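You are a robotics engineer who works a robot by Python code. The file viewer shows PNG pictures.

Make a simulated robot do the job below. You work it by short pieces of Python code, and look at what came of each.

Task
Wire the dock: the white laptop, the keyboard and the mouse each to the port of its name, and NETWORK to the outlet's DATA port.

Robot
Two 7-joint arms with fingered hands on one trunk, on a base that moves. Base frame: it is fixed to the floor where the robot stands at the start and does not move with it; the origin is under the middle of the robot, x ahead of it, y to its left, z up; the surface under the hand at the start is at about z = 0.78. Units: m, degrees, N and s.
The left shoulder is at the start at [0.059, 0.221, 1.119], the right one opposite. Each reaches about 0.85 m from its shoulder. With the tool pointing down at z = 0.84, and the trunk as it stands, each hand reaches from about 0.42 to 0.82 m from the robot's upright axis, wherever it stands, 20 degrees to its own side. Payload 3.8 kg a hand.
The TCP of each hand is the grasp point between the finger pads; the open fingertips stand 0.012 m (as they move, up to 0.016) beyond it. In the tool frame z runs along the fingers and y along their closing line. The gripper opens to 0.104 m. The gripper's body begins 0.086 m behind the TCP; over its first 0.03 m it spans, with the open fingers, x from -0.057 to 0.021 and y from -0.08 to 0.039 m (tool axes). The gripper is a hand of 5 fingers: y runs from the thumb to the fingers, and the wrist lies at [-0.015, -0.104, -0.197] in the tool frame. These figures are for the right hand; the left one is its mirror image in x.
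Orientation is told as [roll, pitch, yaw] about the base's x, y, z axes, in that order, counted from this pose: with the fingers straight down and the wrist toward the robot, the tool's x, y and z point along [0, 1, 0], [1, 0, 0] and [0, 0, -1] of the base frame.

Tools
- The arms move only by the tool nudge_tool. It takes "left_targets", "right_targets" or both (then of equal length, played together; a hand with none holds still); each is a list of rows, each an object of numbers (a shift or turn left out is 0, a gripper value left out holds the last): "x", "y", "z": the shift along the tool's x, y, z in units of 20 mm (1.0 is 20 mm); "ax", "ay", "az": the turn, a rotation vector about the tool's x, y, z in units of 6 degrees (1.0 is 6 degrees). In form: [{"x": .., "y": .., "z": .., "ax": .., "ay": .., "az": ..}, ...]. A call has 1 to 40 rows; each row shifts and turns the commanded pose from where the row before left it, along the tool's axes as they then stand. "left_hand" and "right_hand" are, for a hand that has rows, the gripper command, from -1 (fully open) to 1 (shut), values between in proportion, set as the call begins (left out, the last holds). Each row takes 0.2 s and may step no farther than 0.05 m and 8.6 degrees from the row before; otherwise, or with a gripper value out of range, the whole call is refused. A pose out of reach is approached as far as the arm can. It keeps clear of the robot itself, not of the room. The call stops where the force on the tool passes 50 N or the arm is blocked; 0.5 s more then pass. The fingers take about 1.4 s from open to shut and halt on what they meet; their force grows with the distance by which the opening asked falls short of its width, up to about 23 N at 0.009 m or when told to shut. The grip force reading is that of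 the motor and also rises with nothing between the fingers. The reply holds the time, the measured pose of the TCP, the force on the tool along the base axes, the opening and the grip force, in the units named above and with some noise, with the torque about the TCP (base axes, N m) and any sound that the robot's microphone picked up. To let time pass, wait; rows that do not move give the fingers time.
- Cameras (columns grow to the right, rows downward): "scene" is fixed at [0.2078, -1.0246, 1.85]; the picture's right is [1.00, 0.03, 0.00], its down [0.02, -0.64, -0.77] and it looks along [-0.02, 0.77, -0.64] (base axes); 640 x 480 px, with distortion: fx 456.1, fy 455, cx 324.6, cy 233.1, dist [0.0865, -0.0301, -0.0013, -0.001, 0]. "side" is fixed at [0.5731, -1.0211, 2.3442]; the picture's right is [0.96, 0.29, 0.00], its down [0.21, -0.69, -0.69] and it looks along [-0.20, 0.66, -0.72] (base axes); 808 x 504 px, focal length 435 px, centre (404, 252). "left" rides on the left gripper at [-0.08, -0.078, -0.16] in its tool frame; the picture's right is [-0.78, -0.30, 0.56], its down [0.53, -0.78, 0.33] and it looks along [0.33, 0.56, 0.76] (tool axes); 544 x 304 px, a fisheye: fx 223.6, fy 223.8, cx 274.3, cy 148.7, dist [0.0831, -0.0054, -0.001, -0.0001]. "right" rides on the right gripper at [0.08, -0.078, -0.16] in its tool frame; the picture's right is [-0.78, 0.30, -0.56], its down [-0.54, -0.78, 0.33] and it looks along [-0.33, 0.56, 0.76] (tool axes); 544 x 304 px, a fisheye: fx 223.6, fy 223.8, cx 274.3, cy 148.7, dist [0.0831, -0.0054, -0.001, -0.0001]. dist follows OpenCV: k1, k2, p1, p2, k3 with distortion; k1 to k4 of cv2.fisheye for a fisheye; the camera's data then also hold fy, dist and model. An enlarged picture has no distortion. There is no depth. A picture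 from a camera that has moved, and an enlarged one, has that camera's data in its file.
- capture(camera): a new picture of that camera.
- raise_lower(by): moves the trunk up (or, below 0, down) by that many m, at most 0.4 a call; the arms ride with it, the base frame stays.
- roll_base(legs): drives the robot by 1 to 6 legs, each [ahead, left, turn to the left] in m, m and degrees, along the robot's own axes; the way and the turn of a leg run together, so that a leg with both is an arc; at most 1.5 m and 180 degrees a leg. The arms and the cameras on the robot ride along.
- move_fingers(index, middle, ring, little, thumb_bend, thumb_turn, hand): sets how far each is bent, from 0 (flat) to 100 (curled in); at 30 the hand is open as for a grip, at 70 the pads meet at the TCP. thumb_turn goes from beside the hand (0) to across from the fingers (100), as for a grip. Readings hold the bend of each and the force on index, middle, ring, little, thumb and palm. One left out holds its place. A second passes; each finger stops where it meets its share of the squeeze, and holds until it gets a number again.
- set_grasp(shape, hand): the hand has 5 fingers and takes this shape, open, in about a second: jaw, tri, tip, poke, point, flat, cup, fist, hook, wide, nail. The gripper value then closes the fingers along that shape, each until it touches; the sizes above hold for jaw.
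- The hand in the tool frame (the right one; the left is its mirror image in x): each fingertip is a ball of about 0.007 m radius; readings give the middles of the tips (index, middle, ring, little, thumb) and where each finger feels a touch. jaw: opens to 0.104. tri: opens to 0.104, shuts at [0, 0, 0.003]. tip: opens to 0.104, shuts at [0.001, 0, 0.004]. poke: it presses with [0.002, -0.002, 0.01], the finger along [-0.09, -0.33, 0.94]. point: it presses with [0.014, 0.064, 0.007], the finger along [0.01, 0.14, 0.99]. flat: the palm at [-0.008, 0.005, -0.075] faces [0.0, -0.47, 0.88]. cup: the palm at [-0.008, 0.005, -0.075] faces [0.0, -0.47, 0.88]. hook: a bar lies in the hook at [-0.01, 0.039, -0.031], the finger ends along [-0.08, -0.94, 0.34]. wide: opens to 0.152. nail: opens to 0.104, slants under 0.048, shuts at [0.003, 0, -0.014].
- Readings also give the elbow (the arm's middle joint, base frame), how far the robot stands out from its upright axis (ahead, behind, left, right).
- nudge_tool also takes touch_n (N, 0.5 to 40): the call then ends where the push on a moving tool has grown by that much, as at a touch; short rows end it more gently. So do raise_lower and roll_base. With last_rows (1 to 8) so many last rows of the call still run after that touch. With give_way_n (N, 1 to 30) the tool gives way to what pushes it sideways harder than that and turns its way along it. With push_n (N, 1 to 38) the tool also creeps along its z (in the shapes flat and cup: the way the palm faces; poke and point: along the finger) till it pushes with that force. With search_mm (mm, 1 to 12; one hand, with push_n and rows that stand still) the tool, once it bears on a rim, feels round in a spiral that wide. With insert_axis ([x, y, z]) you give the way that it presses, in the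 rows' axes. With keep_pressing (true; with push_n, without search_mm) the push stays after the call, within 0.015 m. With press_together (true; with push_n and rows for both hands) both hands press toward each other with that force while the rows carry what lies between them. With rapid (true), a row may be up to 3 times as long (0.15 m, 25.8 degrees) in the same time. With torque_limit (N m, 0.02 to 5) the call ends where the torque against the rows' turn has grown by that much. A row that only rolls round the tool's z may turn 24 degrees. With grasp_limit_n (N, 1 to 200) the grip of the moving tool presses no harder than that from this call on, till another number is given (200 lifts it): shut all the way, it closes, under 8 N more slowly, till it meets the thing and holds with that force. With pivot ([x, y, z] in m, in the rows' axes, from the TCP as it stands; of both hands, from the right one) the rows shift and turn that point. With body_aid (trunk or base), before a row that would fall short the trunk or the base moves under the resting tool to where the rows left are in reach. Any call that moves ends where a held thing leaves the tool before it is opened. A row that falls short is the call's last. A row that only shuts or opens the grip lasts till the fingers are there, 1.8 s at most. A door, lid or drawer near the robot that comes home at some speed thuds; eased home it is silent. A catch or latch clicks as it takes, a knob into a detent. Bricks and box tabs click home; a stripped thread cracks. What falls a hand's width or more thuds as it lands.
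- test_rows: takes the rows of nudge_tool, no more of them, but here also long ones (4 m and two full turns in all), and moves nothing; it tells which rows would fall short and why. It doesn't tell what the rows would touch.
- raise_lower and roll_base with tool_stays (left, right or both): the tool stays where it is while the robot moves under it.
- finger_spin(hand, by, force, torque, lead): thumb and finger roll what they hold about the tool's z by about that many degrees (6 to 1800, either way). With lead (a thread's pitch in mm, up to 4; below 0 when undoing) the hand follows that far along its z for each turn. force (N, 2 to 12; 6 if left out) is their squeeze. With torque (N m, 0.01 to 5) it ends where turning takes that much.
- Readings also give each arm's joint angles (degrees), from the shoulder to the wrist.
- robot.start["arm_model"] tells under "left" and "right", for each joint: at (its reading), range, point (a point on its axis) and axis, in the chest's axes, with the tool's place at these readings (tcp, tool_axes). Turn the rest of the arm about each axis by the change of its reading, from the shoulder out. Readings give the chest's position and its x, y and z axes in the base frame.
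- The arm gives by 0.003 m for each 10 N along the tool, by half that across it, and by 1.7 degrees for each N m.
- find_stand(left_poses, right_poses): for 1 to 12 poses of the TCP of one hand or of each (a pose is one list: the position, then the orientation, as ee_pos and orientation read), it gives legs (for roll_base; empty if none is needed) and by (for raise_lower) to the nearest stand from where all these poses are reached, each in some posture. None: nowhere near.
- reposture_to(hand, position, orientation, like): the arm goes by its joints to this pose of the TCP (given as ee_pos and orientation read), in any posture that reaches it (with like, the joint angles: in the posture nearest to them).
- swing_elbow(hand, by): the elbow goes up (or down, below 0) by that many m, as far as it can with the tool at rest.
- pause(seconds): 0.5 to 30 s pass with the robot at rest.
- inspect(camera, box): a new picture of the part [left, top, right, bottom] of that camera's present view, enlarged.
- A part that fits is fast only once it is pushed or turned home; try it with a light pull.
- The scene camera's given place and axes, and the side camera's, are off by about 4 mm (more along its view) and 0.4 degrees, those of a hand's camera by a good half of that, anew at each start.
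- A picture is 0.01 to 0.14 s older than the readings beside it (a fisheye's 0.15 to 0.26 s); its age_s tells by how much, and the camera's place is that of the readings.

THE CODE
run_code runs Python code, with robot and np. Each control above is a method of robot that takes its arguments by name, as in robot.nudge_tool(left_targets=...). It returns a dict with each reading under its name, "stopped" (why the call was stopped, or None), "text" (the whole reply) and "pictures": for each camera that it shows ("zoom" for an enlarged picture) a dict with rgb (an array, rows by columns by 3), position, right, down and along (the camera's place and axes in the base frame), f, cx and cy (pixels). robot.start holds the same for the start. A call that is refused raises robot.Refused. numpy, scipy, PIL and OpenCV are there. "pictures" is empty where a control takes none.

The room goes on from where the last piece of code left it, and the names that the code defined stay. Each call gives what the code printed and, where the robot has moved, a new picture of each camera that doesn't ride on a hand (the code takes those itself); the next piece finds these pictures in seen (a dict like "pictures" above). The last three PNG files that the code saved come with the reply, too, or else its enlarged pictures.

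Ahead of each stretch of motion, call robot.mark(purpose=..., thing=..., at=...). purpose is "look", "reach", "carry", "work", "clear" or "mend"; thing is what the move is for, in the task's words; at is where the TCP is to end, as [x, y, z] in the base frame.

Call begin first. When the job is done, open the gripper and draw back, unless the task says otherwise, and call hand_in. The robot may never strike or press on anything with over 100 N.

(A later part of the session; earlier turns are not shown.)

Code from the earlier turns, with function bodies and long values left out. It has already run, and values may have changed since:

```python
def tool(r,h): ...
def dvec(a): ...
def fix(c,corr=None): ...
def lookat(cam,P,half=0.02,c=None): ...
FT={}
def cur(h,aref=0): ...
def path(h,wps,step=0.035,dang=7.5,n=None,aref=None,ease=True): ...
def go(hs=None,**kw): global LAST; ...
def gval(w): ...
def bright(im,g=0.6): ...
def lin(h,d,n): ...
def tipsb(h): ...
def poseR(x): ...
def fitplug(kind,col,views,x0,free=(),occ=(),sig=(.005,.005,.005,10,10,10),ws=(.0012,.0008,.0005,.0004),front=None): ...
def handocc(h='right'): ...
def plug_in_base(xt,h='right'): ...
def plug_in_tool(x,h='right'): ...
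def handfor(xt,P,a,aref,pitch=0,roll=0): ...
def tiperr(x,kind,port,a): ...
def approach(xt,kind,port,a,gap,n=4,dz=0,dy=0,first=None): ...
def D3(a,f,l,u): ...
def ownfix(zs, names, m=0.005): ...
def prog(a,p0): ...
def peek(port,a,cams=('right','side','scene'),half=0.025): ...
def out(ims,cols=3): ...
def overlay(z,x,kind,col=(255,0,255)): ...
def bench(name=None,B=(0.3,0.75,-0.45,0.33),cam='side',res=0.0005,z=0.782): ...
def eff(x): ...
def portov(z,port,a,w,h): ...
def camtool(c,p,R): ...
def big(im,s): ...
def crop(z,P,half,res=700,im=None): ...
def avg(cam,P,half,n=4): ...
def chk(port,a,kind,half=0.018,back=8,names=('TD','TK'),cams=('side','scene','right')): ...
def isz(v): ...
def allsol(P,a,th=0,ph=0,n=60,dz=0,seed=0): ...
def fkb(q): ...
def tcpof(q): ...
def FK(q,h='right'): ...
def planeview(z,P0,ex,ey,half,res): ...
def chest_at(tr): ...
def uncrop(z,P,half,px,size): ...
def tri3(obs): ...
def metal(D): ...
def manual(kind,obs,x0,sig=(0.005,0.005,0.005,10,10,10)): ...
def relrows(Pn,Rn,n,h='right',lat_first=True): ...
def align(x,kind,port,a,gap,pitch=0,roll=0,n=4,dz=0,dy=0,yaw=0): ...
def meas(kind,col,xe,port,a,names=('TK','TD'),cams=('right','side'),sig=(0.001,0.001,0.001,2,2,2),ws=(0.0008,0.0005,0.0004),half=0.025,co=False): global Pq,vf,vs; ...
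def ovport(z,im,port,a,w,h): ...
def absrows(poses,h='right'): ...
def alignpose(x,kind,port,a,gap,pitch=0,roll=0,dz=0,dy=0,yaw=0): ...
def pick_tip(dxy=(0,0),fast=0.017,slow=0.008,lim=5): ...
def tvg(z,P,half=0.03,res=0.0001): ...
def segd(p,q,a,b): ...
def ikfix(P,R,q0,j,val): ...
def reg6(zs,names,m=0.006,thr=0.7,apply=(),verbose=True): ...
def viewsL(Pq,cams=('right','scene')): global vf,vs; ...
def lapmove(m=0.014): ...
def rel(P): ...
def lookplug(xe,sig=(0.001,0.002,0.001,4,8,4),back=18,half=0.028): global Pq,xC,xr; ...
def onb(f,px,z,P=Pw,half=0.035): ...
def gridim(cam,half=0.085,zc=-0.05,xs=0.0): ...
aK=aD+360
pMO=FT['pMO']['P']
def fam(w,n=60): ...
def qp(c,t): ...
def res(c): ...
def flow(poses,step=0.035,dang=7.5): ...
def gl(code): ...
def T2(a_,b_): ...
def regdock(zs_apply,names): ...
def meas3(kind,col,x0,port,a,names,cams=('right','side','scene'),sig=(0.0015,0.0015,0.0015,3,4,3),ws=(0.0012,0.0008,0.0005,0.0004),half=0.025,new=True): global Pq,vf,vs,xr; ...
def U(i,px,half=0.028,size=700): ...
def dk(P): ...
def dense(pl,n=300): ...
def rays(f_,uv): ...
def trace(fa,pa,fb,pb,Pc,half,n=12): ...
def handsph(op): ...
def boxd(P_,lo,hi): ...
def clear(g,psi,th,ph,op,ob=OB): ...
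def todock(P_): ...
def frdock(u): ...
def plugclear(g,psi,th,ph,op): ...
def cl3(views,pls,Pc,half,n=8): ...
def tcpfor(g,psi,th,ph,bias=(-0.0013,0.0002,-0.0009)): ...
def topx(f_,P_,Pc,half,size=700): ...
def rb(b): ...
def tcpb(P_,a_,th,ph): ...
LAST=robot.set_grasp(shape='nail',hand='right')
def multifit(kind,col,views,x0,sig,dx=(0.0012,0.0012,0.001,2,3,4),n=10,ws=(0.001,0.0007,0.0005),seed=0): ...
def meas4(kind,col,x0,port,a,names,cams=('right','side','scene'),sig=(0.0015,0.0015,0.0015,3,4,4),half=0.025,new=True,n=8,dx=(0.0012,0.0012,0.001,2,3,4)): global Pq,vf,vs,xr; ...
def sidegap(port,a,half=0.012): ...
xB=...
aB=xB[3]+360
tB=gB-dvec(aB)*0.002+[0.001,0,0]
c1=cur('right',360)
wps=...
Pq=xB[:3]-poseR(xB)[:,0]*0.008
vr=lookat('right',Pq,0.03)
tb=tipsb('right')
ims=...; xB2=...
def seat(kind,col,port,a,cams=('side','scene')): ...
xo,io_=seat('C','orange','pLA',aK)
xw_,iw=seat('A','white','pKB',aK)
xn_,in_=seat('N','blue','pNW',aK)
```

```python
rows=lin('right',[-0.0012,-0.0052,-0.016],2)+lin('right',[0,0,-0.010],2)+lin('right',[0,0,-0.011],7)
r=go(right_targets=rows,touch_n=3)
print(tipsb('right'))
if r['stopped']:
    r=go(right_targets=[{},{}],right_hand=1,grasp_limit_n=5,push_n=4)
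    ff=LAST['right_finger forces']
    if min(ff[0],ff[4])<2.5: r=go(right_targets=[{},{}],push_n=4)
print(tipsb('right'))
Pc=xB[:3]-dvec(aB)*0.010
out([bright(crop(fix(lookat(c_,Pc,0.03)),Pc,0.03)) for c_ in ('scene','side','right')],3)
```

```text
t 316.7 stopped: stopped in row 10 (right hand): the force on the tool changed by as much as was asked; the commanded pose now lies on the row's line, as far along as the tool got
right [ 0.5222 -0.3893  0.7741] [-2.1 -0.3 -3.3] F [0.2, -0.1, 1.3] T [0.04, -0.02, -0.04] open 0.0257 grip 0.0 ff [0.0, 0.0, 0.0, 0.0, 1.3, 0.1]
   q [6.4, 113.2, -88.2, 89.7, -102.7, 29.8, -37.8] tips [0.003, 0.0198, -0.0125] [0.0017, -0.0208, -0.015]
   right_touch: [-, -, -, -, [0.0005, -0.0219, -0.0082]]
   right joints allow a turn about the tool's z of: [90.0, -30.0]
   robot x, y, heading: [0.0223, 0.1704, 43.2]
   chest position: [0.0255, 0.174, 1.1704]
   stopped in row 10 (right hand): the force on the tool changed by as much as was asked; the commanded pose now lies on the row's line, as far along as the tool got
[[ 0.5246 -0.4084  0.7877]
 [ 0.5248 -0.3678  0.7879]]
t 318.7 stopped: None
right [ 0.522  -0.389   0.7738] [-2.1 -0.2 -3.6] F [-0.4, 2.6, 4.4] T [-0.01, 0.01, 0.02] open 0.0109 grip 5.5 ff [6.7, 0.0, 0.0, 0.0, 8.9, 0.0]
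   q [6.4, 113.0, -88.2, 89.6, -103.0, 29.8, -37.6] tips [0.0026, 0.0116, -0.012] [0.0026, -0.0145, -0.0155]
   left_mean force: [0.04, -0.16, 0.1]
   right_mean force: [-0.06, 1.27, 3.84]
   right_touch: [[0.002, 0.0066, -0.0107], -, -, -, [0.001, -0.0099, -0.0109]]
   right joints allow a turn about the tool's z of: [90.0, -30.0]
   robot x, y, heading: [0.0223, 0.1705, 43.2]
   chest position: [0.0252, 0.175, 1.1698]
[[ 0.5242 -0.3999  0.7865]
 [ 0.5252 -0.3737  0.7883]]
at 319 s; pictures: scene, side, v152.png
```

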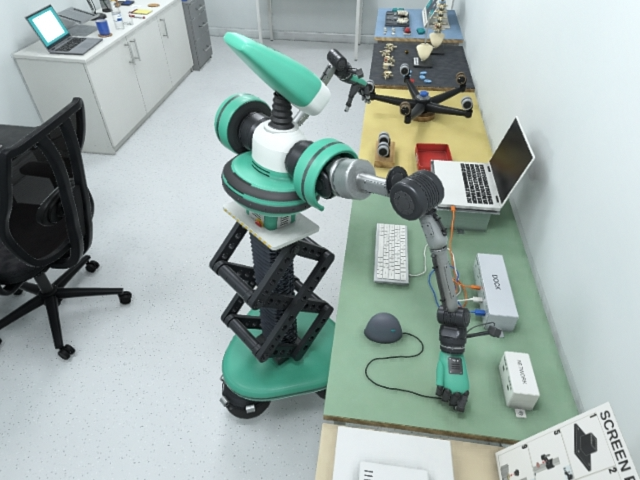

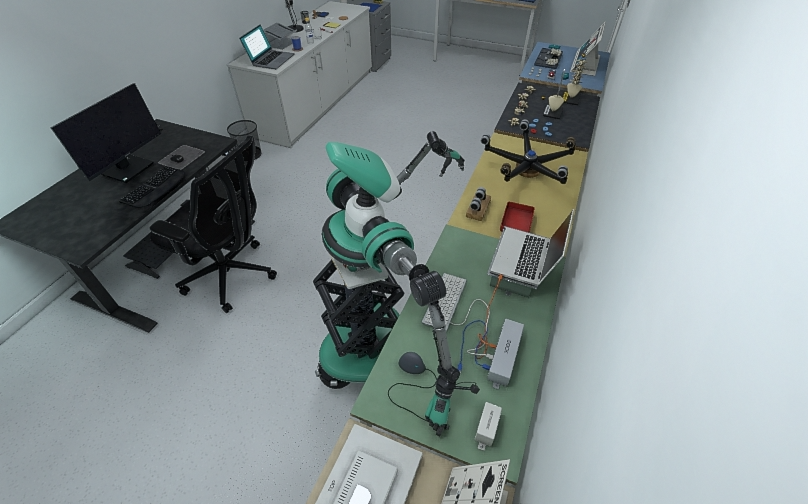

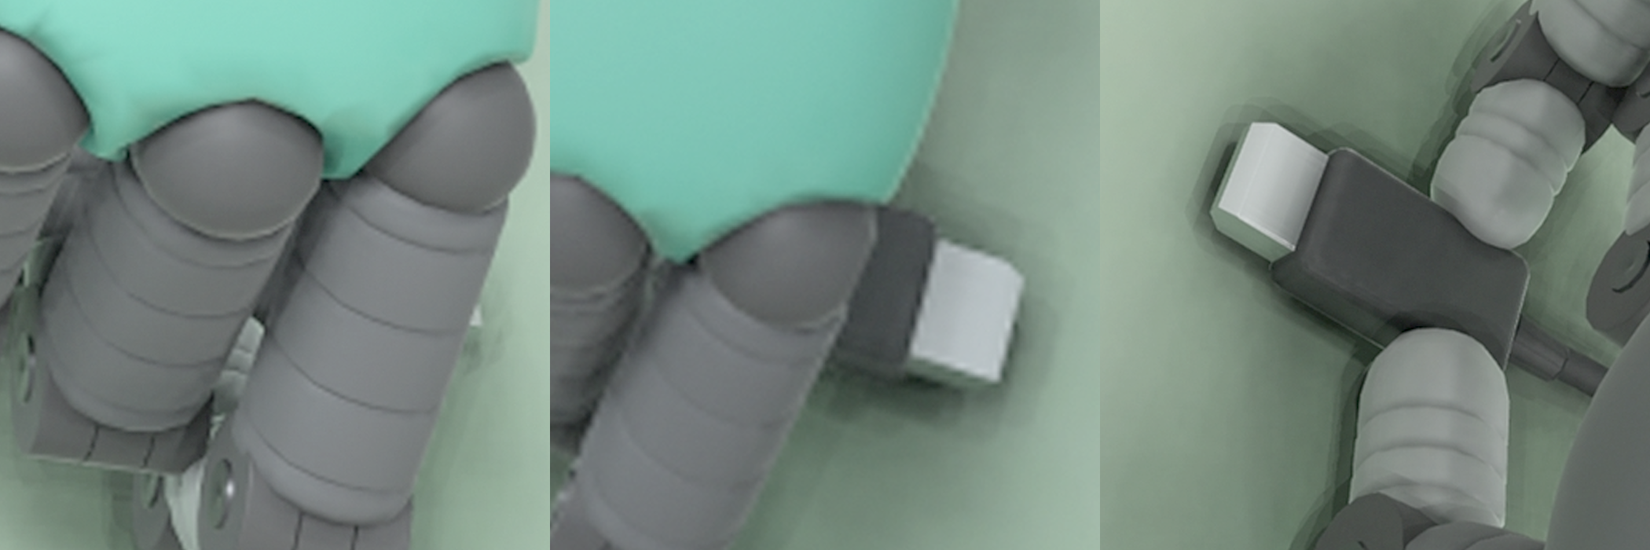

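```python
robot.mark(purpose="carry",thing="mouse's black plug to the MOUSE port",at=[0.632,0.018,0.807])
r=go(right_targets=lin('right',[0,0,0.016],2)+lin('right',[-0.002,0.003,0.008],1)+[{}])
p,R=tool(LAST,'right')
x0=np.r_[p+R@np.array([0.021,-0.0015,-0.0105]),-2,0,0]
Pq=x0[:3]-poseR(x0)[:,0]*0.004
vr=lookat('right',Pq,0.025); vsd=lookat('side',Pq,0.03)
xh1,ims=multifit('A','black',[vr],x0,(0.002,0.002,0.001,3,4,4),dx=(0.0012,0.0012,0.0005,2,2,3),n=14)
xh2,ims2=multifit('A','black',[vsd],xh1+np.r_[0.0012,0.0025,0,0,0,0],(0.002,0.002,0.0005,2,2,2),dx=(0.0012,0.0012,0.0002,1,1,1))
out(ims+ims2+[bright(crop(fix(vr),Pq,0.025))],3)
for x_ in (xh1,xh2): xt_=plug_in_tool(x_)
```

```text
t 319.7 stopped: None
right [ 0.5204 -0.386   0.7948] [-2.1 -0.2 -3.6] F [0.3, -0.1, 0.1] T [0.01, 0.01, 0.03] open 0.0104 grip 4.6 ff [5.2, 0.0, 0.1, 0.0, 5.2, 0.1]
   q [6.3, 117.4, -88.1, 93.2, -101.6, 29.7, -38.9] tips [0.0026, 0.0116, -0.012] [0.0026, -0.0145, -0.0155]
   right_touch: [[0.0028, 0.0067, -0.0112], -, -, -, [0.0026, -0.0089, -0.0128]]
   right joints allow a turn about the tool's z of: [100.0, -140.0]
   robot x, y, heading: [0.0223, 0.1704, 43.2]
   chest position: [0.0248, 0.1732, 1.1714]
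plug [ 0.5427 -0.3856  0.8051] yaw,pitch,roll [-1.3  0.7 -1.7] sd [0.32 0.46 0.76] [0.6 0.7 1.1] n [63] med 0.18 {}
plug [ 0.5418 -0.3836  0.805 ] yaw,pitch,roll [-1.5  1.2 -0.7] sd [0.11 0.22 0.5 ] [1.  1.8 1.4] n [49] med 0.14 {}
in tool [ 22.2219  -0.5278 -10.3889] [0.8 0.5 1.9]
in tool [ 21.3056  -2.5707 -10.4821] [0.7 0.9 2.9]
at 320 s; pictures: scene, side, v153.png
```

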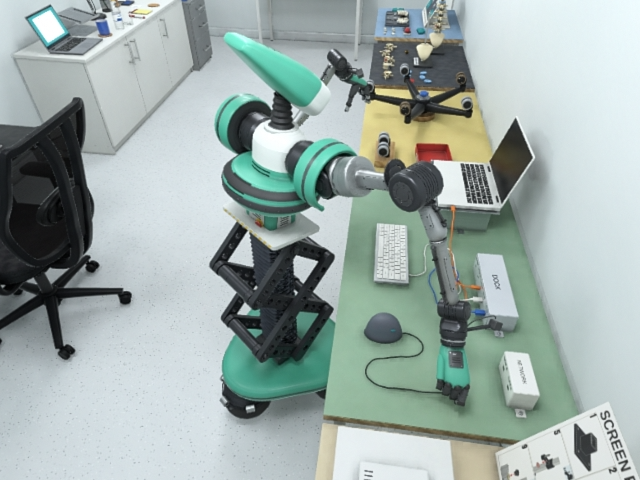

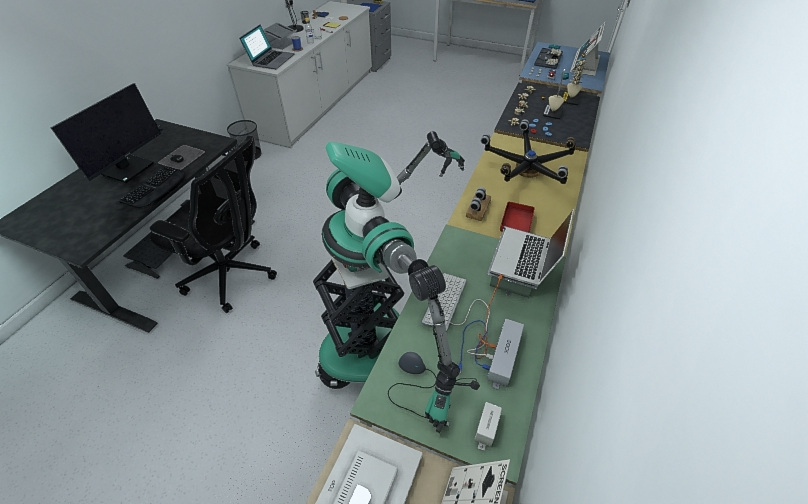

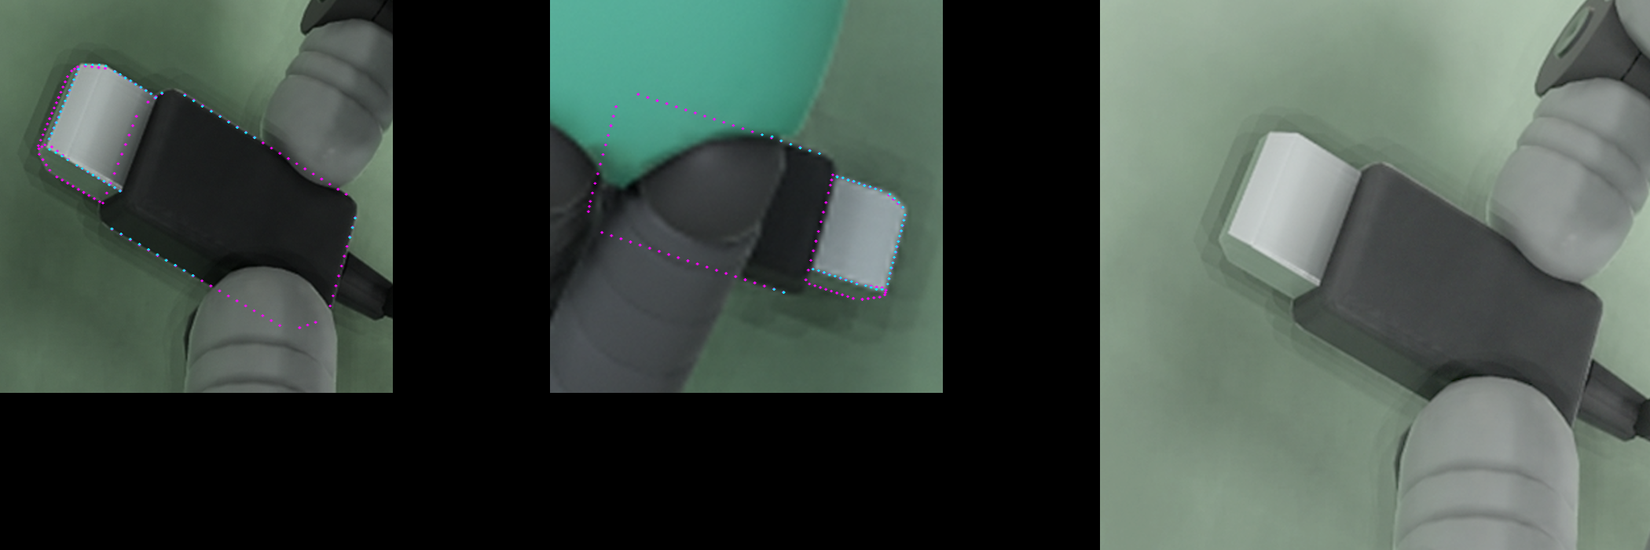

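```python
xtB=plug_in_tool((xh1+np.r_[xh2[:3]-[0,0.001,0],xh2[3:]])/2)
Pc=np.array([0.60,0.02,0.81]); v3=[fix(lookat(c_,Pc,0.08)) for c_ in ('side','scene')]
out([bright(crop(f_,Pc,0.08)) for f_ in v3],2)
```

```text
in tool [ 21.7822  -1.0505 -10.4042] [0.7 0.7 2.4]
at 320 s; pictures: v154.png
```

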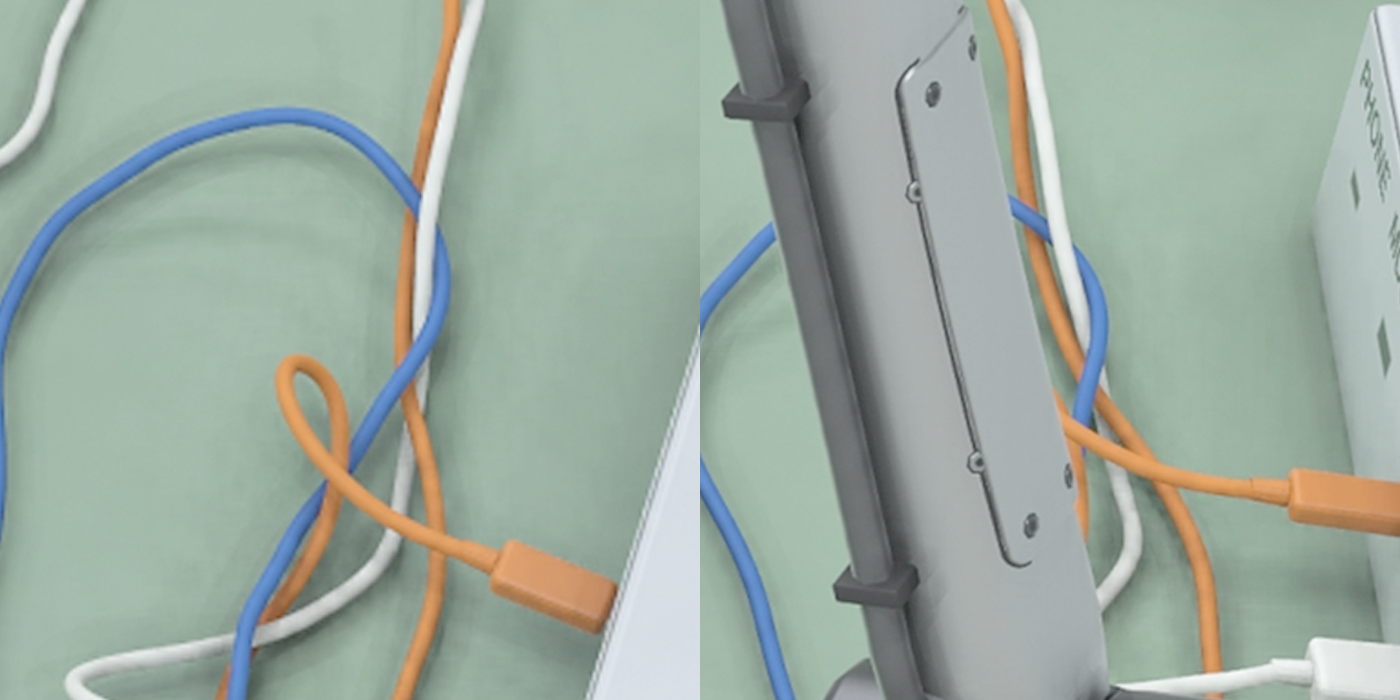

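```python
def T3(a_,b_,half=0.08):
    P3,e=tri3([(v3[0],uncrop(v3[0],Pc,half,a_,700)),(v3[1],uncrop(v3[1],Pc,half,b_,700))]); return np.round(np.array(P3),4),np.round(e,1)
for nm,a_,b_ in (('blue/white hook',(430,222),(360,237)),('blue outer',(441,275),(399,305)),('blue over orange',(405,372),(390,385)),('white top',(460,55),(340,90)),('B boot end',(457,552),(552,486))):
    P3,e=T3(a_,b_); print(nm,P3,e,np.round(todock(P3)-todock(pMO)+[0,0,38]))
```

```text
blue/white hook [0.6118 0.0634 0.8028] [0.2 0.2] [-63.  43.  23.]
blue outer [0.6182 0.0529 0.7949] [2.9 2.9] [-55.  33.  15.]
blue over orange [0.6137 0.03   0.7905] [1.1 1.1] [-57.  10.  11.]
white top [0.6116 0.1006 0.8144] [1.4 1.4] [-66.  80.  34.]
B boot end [ 0.6303 -0.0322  0.8225] [0.1 0.1] [-34. -51.  43.]
at 320 s; pictures: none, as the robot has not moved
```

```python
hM=handfor(xtB,pMO+D3(aK,-9.6-9,0,2.5),aK,aK,pitch=0,roll=0); hM[0]+=0.001; print(hM)
wps=[[0.500,-0.335,0.818,361,0,-3],[0.487,-0.22,0.838,366,0,-2],[0.497,-0.09,0.848,368,0,-2],[0.55,0.005,0.848,362,0,-2],[0.608,0.023,0.832,355,0.5,-2],list(hM)]
rows=path('right',wps,step=0.03,dang=6,aref=360); print(len(rows)); tt_=robot.test_rows(right_targets=rows)['text']; print(tt_)
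assert 'every row' in tt_ and abs(hM[4])<6 and abs(hM[5])<6 and abs(hM[3]-aK)<6
r=go(right_targets=rows+[{},{}])
xe=plug_in_base(xtB); xe[0]-=0.001
xM=meas4('A','black',xe,'pMO',aK,('TK','TD'),n=12)
```

```text
[  0.6305   0.0175   0.8098 353.4035   0.7237  -2.3584]
19
every row is in reach
right fingertips at the last pose, as now bent (base frame): [[0.631, 0.006, 0.823], [0.621, 0.024, 0.867], [0.604, 0.029, 0.872], [0.592, 0.031, 0.878], [0.633, 0.033, 0.824]]
t 324.2 stopped: None
right [0.6282 0.0179 0.8112] [-6.5  0.8 -2.3] F [-1.1, -1.0, 0.1] T [0.03, 0.01, 0.01] open 0.0105 grip 4.9 ff [5.0, 0.0, 0.0, 0.0, 5.0, 0.0]
   q [21.6, 72.8, -28.6, 96.7, -126.4, 114.4, -27.5] tips [0.0026, 0.0116, -0.012] [0.0026, -0.0145, -0.0155]
   left_mean force: [0.21, 0.18, -0.61]
   right_mean force: [0.37, -0.29, -0.37]
   right_touch: [[0.0019, 0.0069, -0.0126], -, -, -, [0.0017, -0.0095, -0.0138]]
   right joints allow a turn about the tool's z of: [360.0, -250.0]
   robot x, y, heading: [0.0223, 0.1705, 43.2]
   chest position: [0.0264, 0.174, 1.1691]
reg ['TK', 'TD', 'TK', 'TD'] shift [-1.24 -1.59  0.02] rot [ 0.03  0.06 -0.06] res [-0.01  0.02  0.03 -0.01 -0.03  0.01  0.02 -0.03]
plug [0.6507 0.0166 0.8213] yaw,pitch,roll [-5.1 -0.2  0.7] sd [0.07 0.05 0.08] [0.4 0.5 0.8] n [62, 47] med 0.35 {}
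tip: along -9.45  left 0.15  up 3.40 | yaw 0.7 pitch(down+) -0.2 roll 0.7
at 324 s; pictures: scene, side, v155.png
```

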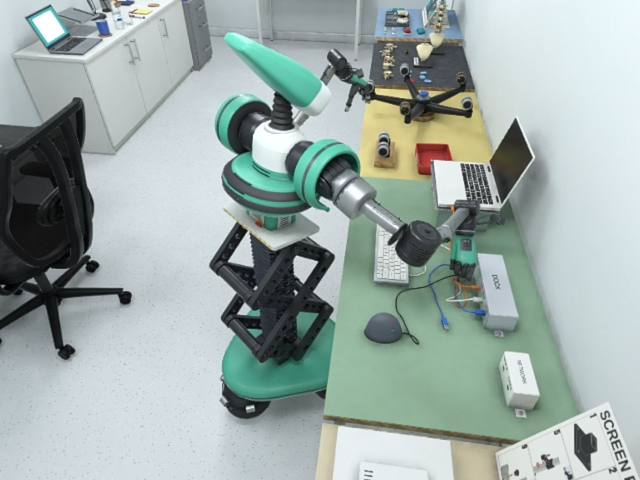

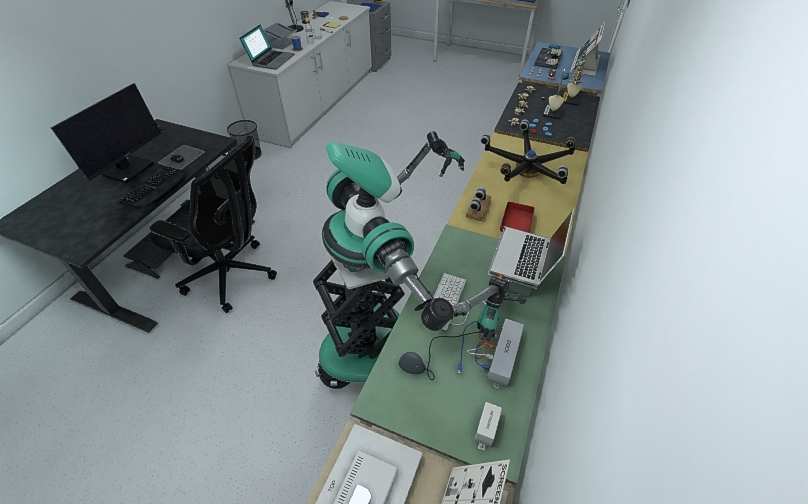

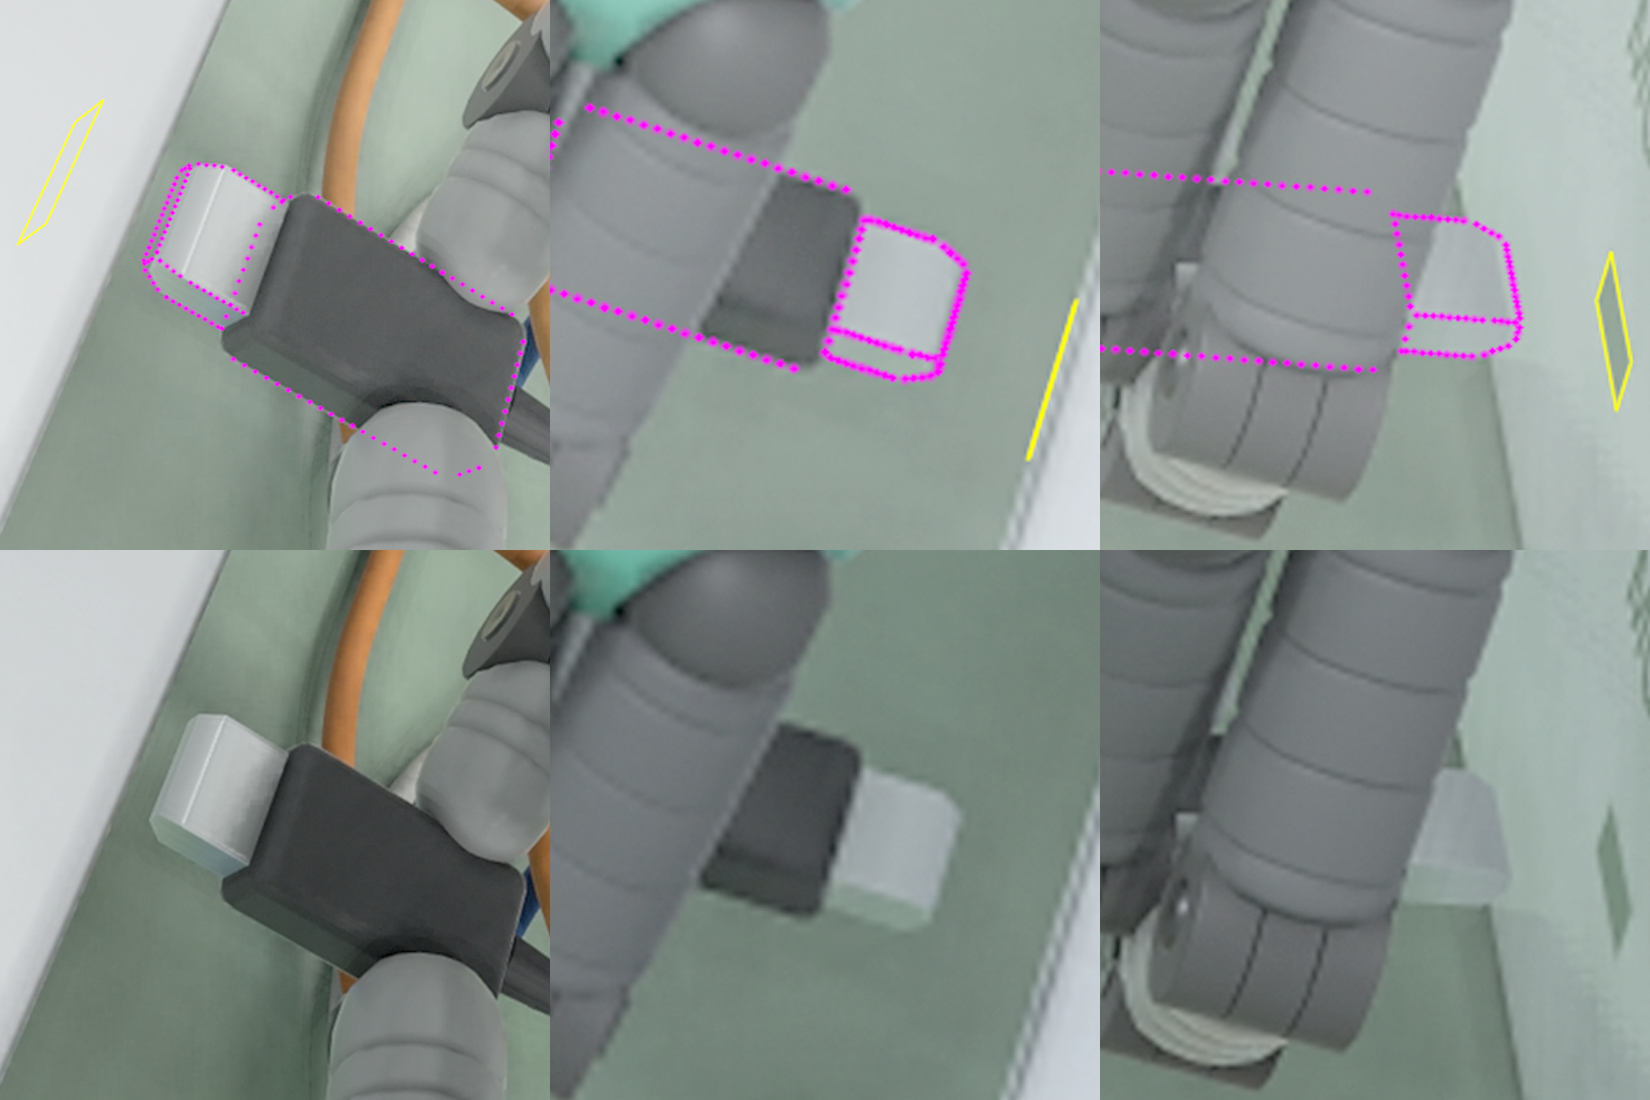

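```python
robot.mark(purpose="work",thing="mouse's black plug into the MOUSE port",at=[0.648,0.016,0.807])
p0=np.array(LAST['right_ee_pos'])
kw_=dict(pitch=-0.5,roll=0.5,yaw=0.3,dy=-0.3)
rows,xe=align(xM,'A','pMO',aK,2.5,n=3,**kw_)
Pn,Rn=alignpose(xM,'A','pMO',aK,2.5,**kw_)
t_=Rn.T@D3(aK,9,0,-0.2)/0.02/6
rows=rows+[dict(x=float(t_[0]),y=float(t_[1]),z=float(t_[2]))]*6+[{},{}]
tt_=robot.test_rows(right_targets=rows+[dict(x=float(t_[0]*12),y=float(t_[1]*12),z=float(t_[2]*12))])['text']; print(tt_); assert 'every row' in tt_
r=go(right_targets=rows,touch_n=3.5)
print(todock(LAST['right_ee_pos'])-todock(p0))
dd=(np.array(LAST['right_ee_pos'])-Pn)@dvec(aK)
xe2=xe.copy(); xe2[:3]+=dvec(aK)*(dd-0.001)
xM=meas4('A','black',xe2,'pMO',aK,('TK','TD'))
```

```text
every row is in reach
right fingertips at the last pose, as now bent (base frame): [[0.664, 0.002, 0.819], [0.654, 0.02, 0.862], [0.638, 0.026, 0.868], [0.626, 0.027, 0.874], [0.666, 0.029, 0.82]]
t 326.7 stopped: stopped in row 10 (right hand): the force on the tool changed by as much as was asked; the commanded pose now lies on the row's line, as far along as the tool got
right [0.6422 0.0156 0.8063] [-7.1  1.4 -2.7] F [-1.4, 0.3, -0.8] T [0.01, -0.01, 0.04] open 0.0104 grip 4.3 ff [5.2, 0.0, 0.0, 0.0, 5.6, 0.0]
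   q [27.2, 72.3, -34.5, 92.9, -127.0, 113.1, -28.3] tips [0.0026, 0.0116, -0.012] [0.0026, -0.0145, -0.0155]
   right_touch: [[0.0012, 0.0068, -0.0124], -, -, -, [0.0022, -0.0091, -0.0141]]
   right joints allow a turn about the tool's z of: [360.0, -250.0]
   robot x, y, heading: [0.0224, 0.1704, 43.2]
   chest position: [0.0261, 0.1737, 1.1694]
   stopped in row 10 (right hand): the force on the tool changed by as much as was asked; the commanded pose now lies on the row's line, as far along as the tool got
[14.1615 -0.861  -4.9   ]
reg ['TK', 'TD', 'TK', 'TD'] shift [-1.16 -1.11 -0.05] rot [ 0.05  0.06 -0.02] res [-0.07 -0.01 -0.   -0.06  0.02  0.04  0.06  0.02]
plug [0.6651 0.0147 0.8177] yaw,pitch,roll [353.9  -2.2   0.8] sd [0.19 0.17 0.25] [1.2 1.8 1.8] n [12, 18, 14] med 0.15 {}
tip: along 5.09  left -0.40  up 0.16 | yaw -0.3 pitch(down+) -2.2 roll 0.8
at 327 s; pictures: scene, side, v156.png
```

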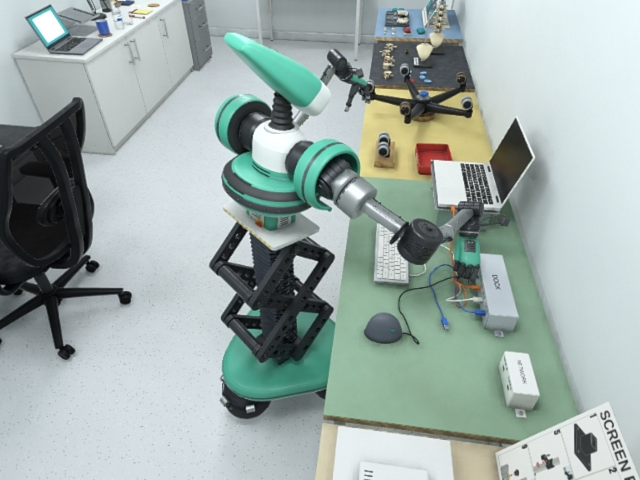

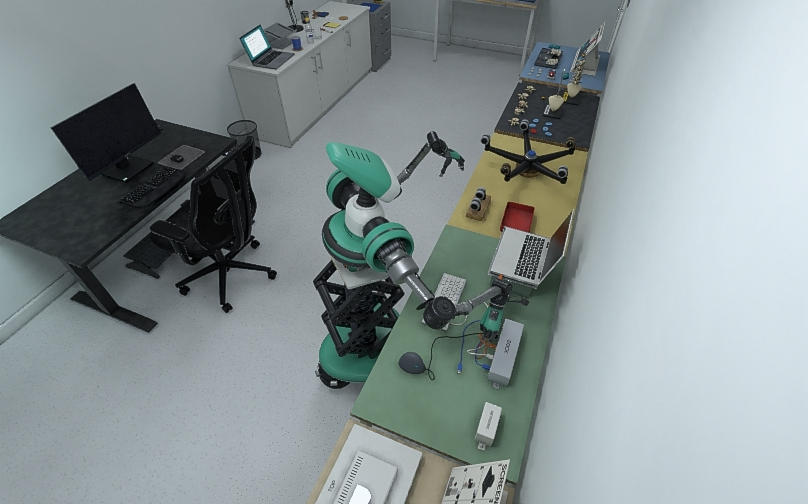

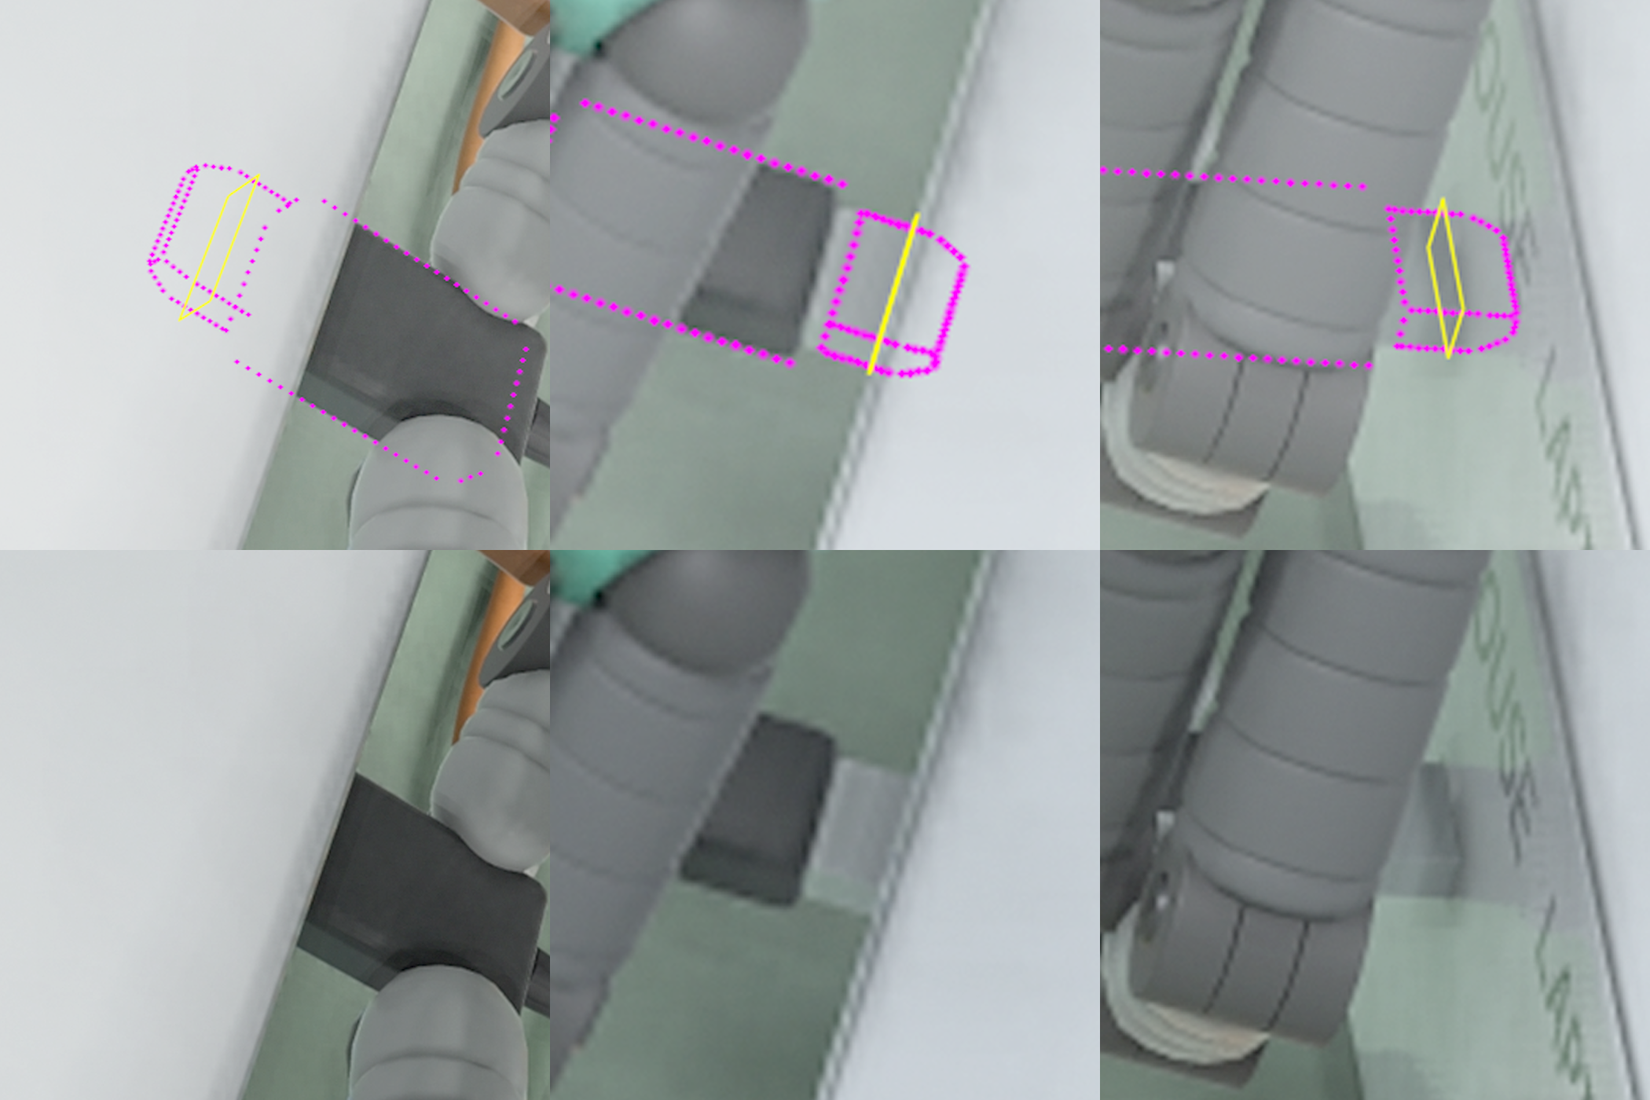

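```python
p0=np.array(LAST['right_ee_pos'])
r=go(right_targets=[{},{}],right_hand=1,grasp_limit_n=14)
r=go(right_targets=lin('right',D3(aK,17,0.6,-0.1),11)+[{},{}],touch_n=14)
print(todock(LAST['right_ee_pos'])-todock(p0))
Pc=pMO+D3(aK,-14,0,0)
out([sidegap(pMO,aK),bright(crop(fix(lookat('right',Pc,0.025)),Pc,0.025))],2)
```

```text
t 327.5 stopped: None
right [0.642  0.0142 0.8062] [-7.2  1.4 -2.9] F [-3.5, -2.0, -0.8] T [0.0, -0.03, -0.09] open 0.0095 grip 13.8 ff [14.8, 0.0, 0.0, 0.1, 12.4, 0.1]
   q [27.1, 72.3, -34.5, 92.9, -126.9, 113.1, -28.2] tips [0.0085, 0.0113, -0.0133] [0.0034, -0.0138, -0.0147]
   left_mean force: [-0.01, -0.05, -0.15]
   right_mean force: [-2.46, -0.22, 0.15]
   right_touch: [[0.0083, 0.007, -0.0098], -, -, -, [0.0054, -0.0093, -0.011]]
   right joints allow a turn about the tool's z of: [360.0, -250.0]
   robot x, y, heading: [0.0223, 0.1704, 43.2]
   chest position: [0.0245, 0.1738, 1.1686]
t 330.3 stopped: None
right [0.6557 0.0151 0.8066] [-6.9  1.2 -2.9] F [-10.5, 2.4, 0.8] T [-0.02, -0.14, 0.08] open 0.0085 grip 14.0 ff [13.2, 0.0, 0.0, 0.1, 15.5, 0.0]
   q [29.9, 70.3, -35.3, 89.1, -129.3, 113.4, -31.5] tips [0.0031, 0.0106, -0.0123] [0.0038, -0.014, -0.0151]
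   left_mean force: [0.15, 0.34, 0.57]
   right_mean force: [-11.15, 2.15, 0.16]
   right_touch: [[0.002, 0.006, -0.0108], -, -, -, [0.0048, -0.0088, -0.0123]]
   right joints allow a turn about the tool's z of: [360.0, -260.0]
   robot x, y, heading: [0.0223, 0.1704, 43.2]
   chest position: [0.024, 0.1744, 1.1687]
   heard: snap
[13.4806  0.8787  0.3   ]
at 330 s; pictures: scene, side, v157.png
```

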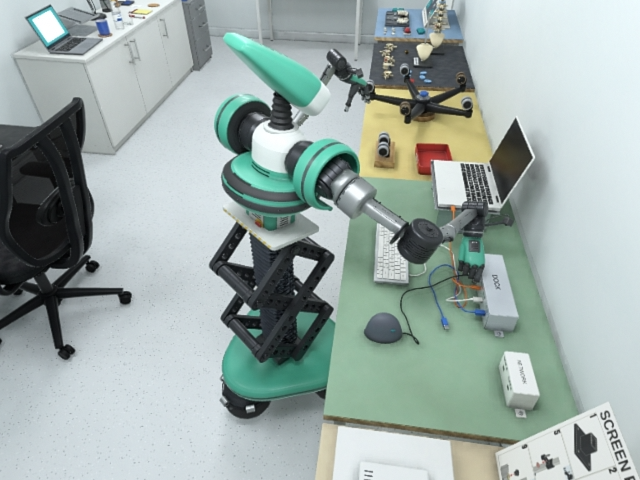

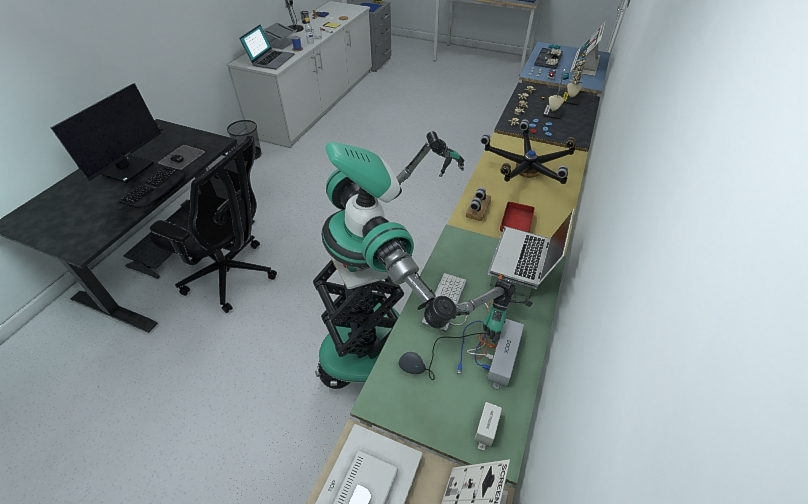

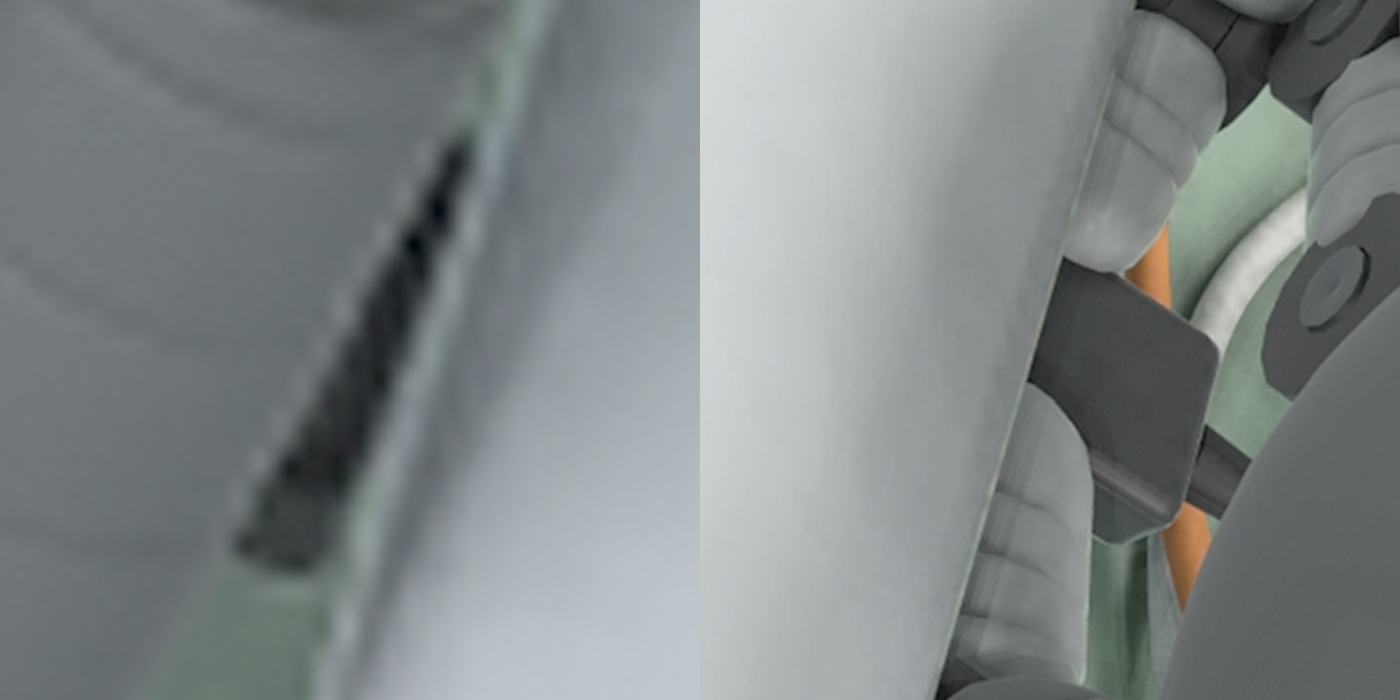

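```python
g0=sidegap(pMO,aK)
r=go(right_targets=lin('right',D3(aK,2.6,0.9,0),2)+[{},{}],touch_n=6)
out([g0,sidegap(pMO,aK)],2)
```

```text
t 331.3 stopped: None
right [0.658  0.015  0.8065] [-6.9  1.2 -3. ] F [-12.5, 0.8, 1.1] T [-0.02, -0.15, 0.02] open 0.0085 grip 13.9 ff [13.8, 0.0, 0.0, 0.0, 13.6, 0.0]
   q [30.4, 69.9, -35.5, 88.3, -129.8, 113.4, -31.9] tips [0.0031, 0.0106, -0.0123] [0.003, -0.0135, -0.0143]
   left_mean force: [-0.03, 0.06, 0.11]
   right_mean force: [-13.1, 0.82, 0.27]
   right_touch: [[0.0006, 0.0067, -0.0113], -, -, -, [0.0032, -0.0092, -0.0148]]
   right joints allow a turn about the tool's z of: [360.0, -260.0]
   robot x, y, heading: [0.0223, 0.1704, 43.2]
   chest position: [0.0235, 0.1741, 1.1687]
at 331 s; pictures: scene, side, v158.png
```

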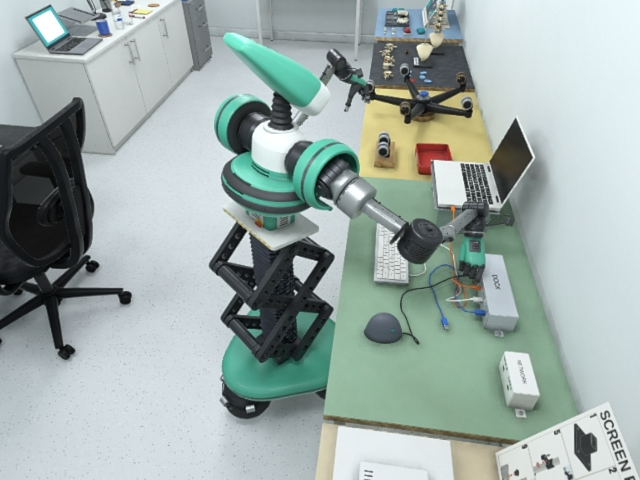

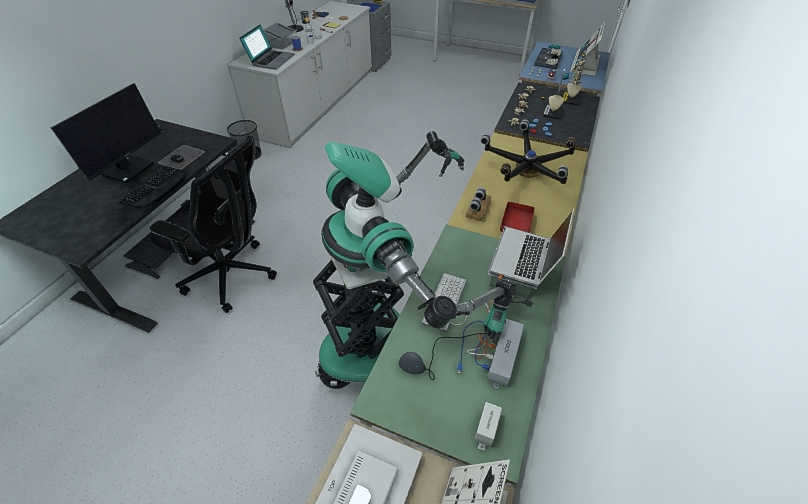

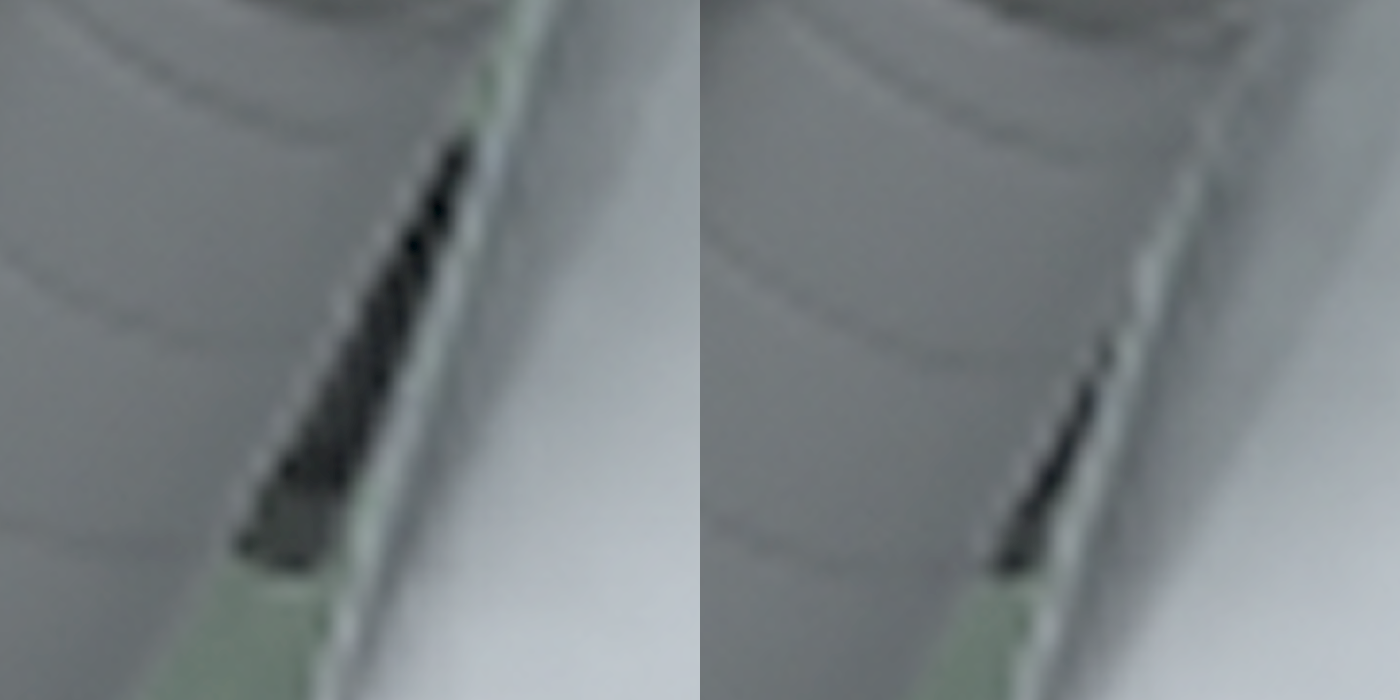

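```python
r=go(right_targets=lin('right',D3(aK,-8.3,-0.3,0),5)+[{},{}])
F=np.array(LAST['right_mean force'])@dvec(aK); print('pull',F)
if F<0.8:
    r=go(right_targets=lin('right',D3(aK,-(1.5-F)*0.55,0,0),1)+[{},{}]); print('pull',np.array(LAST['right_mean force'])@dvec(aK))
Pn2=np.array([0.545,-0.17,0.786]); vb=[avg(c_,Pn2,0.04,2) for c_ in ('scene','side')]
out([sidegap(pMO,aK)]+[bright(crop(fix(v),Pn2,0.04)) for v in vb],3)
```

```text
t 332.8 stopped: None
right [0.6536 0.0146 0.8083] [-6.9  1.3 -2.8] F [3.5, 0.0, -2.1] T [-0.03, 0.06, 0.03] open 0.0085 grip 14.2 ff [12.5, 0.1, 0.0, 0.0, 16.5, 0.1]
   q [29.4, 70.9, -35.1, 90.0, -128.7, 113.2, -30.8] tips [0.0031, 0.0106, -0.0123] [0.0043, -0.0141, -0.0143]
   left_mean force: [0.04, -0.12, 0.01]
   right_mean force: [2.68, 0.31, -1.13]
   right_touch: [[0.0016, 0.0053, -0.0114], -, -, -, [0.0046, -0.0091, -0.0133]]
   right joints allow a turn about the tool's z of: [360.0, -260.0]
   robot x, y, heading: [0.0225, 0.1705, 43.2]
   chest position: [0.0266, 0.1727, 1.1699]
pull 2.6344421764825765
at 333 s; pictures: scene, side, v159.png
```

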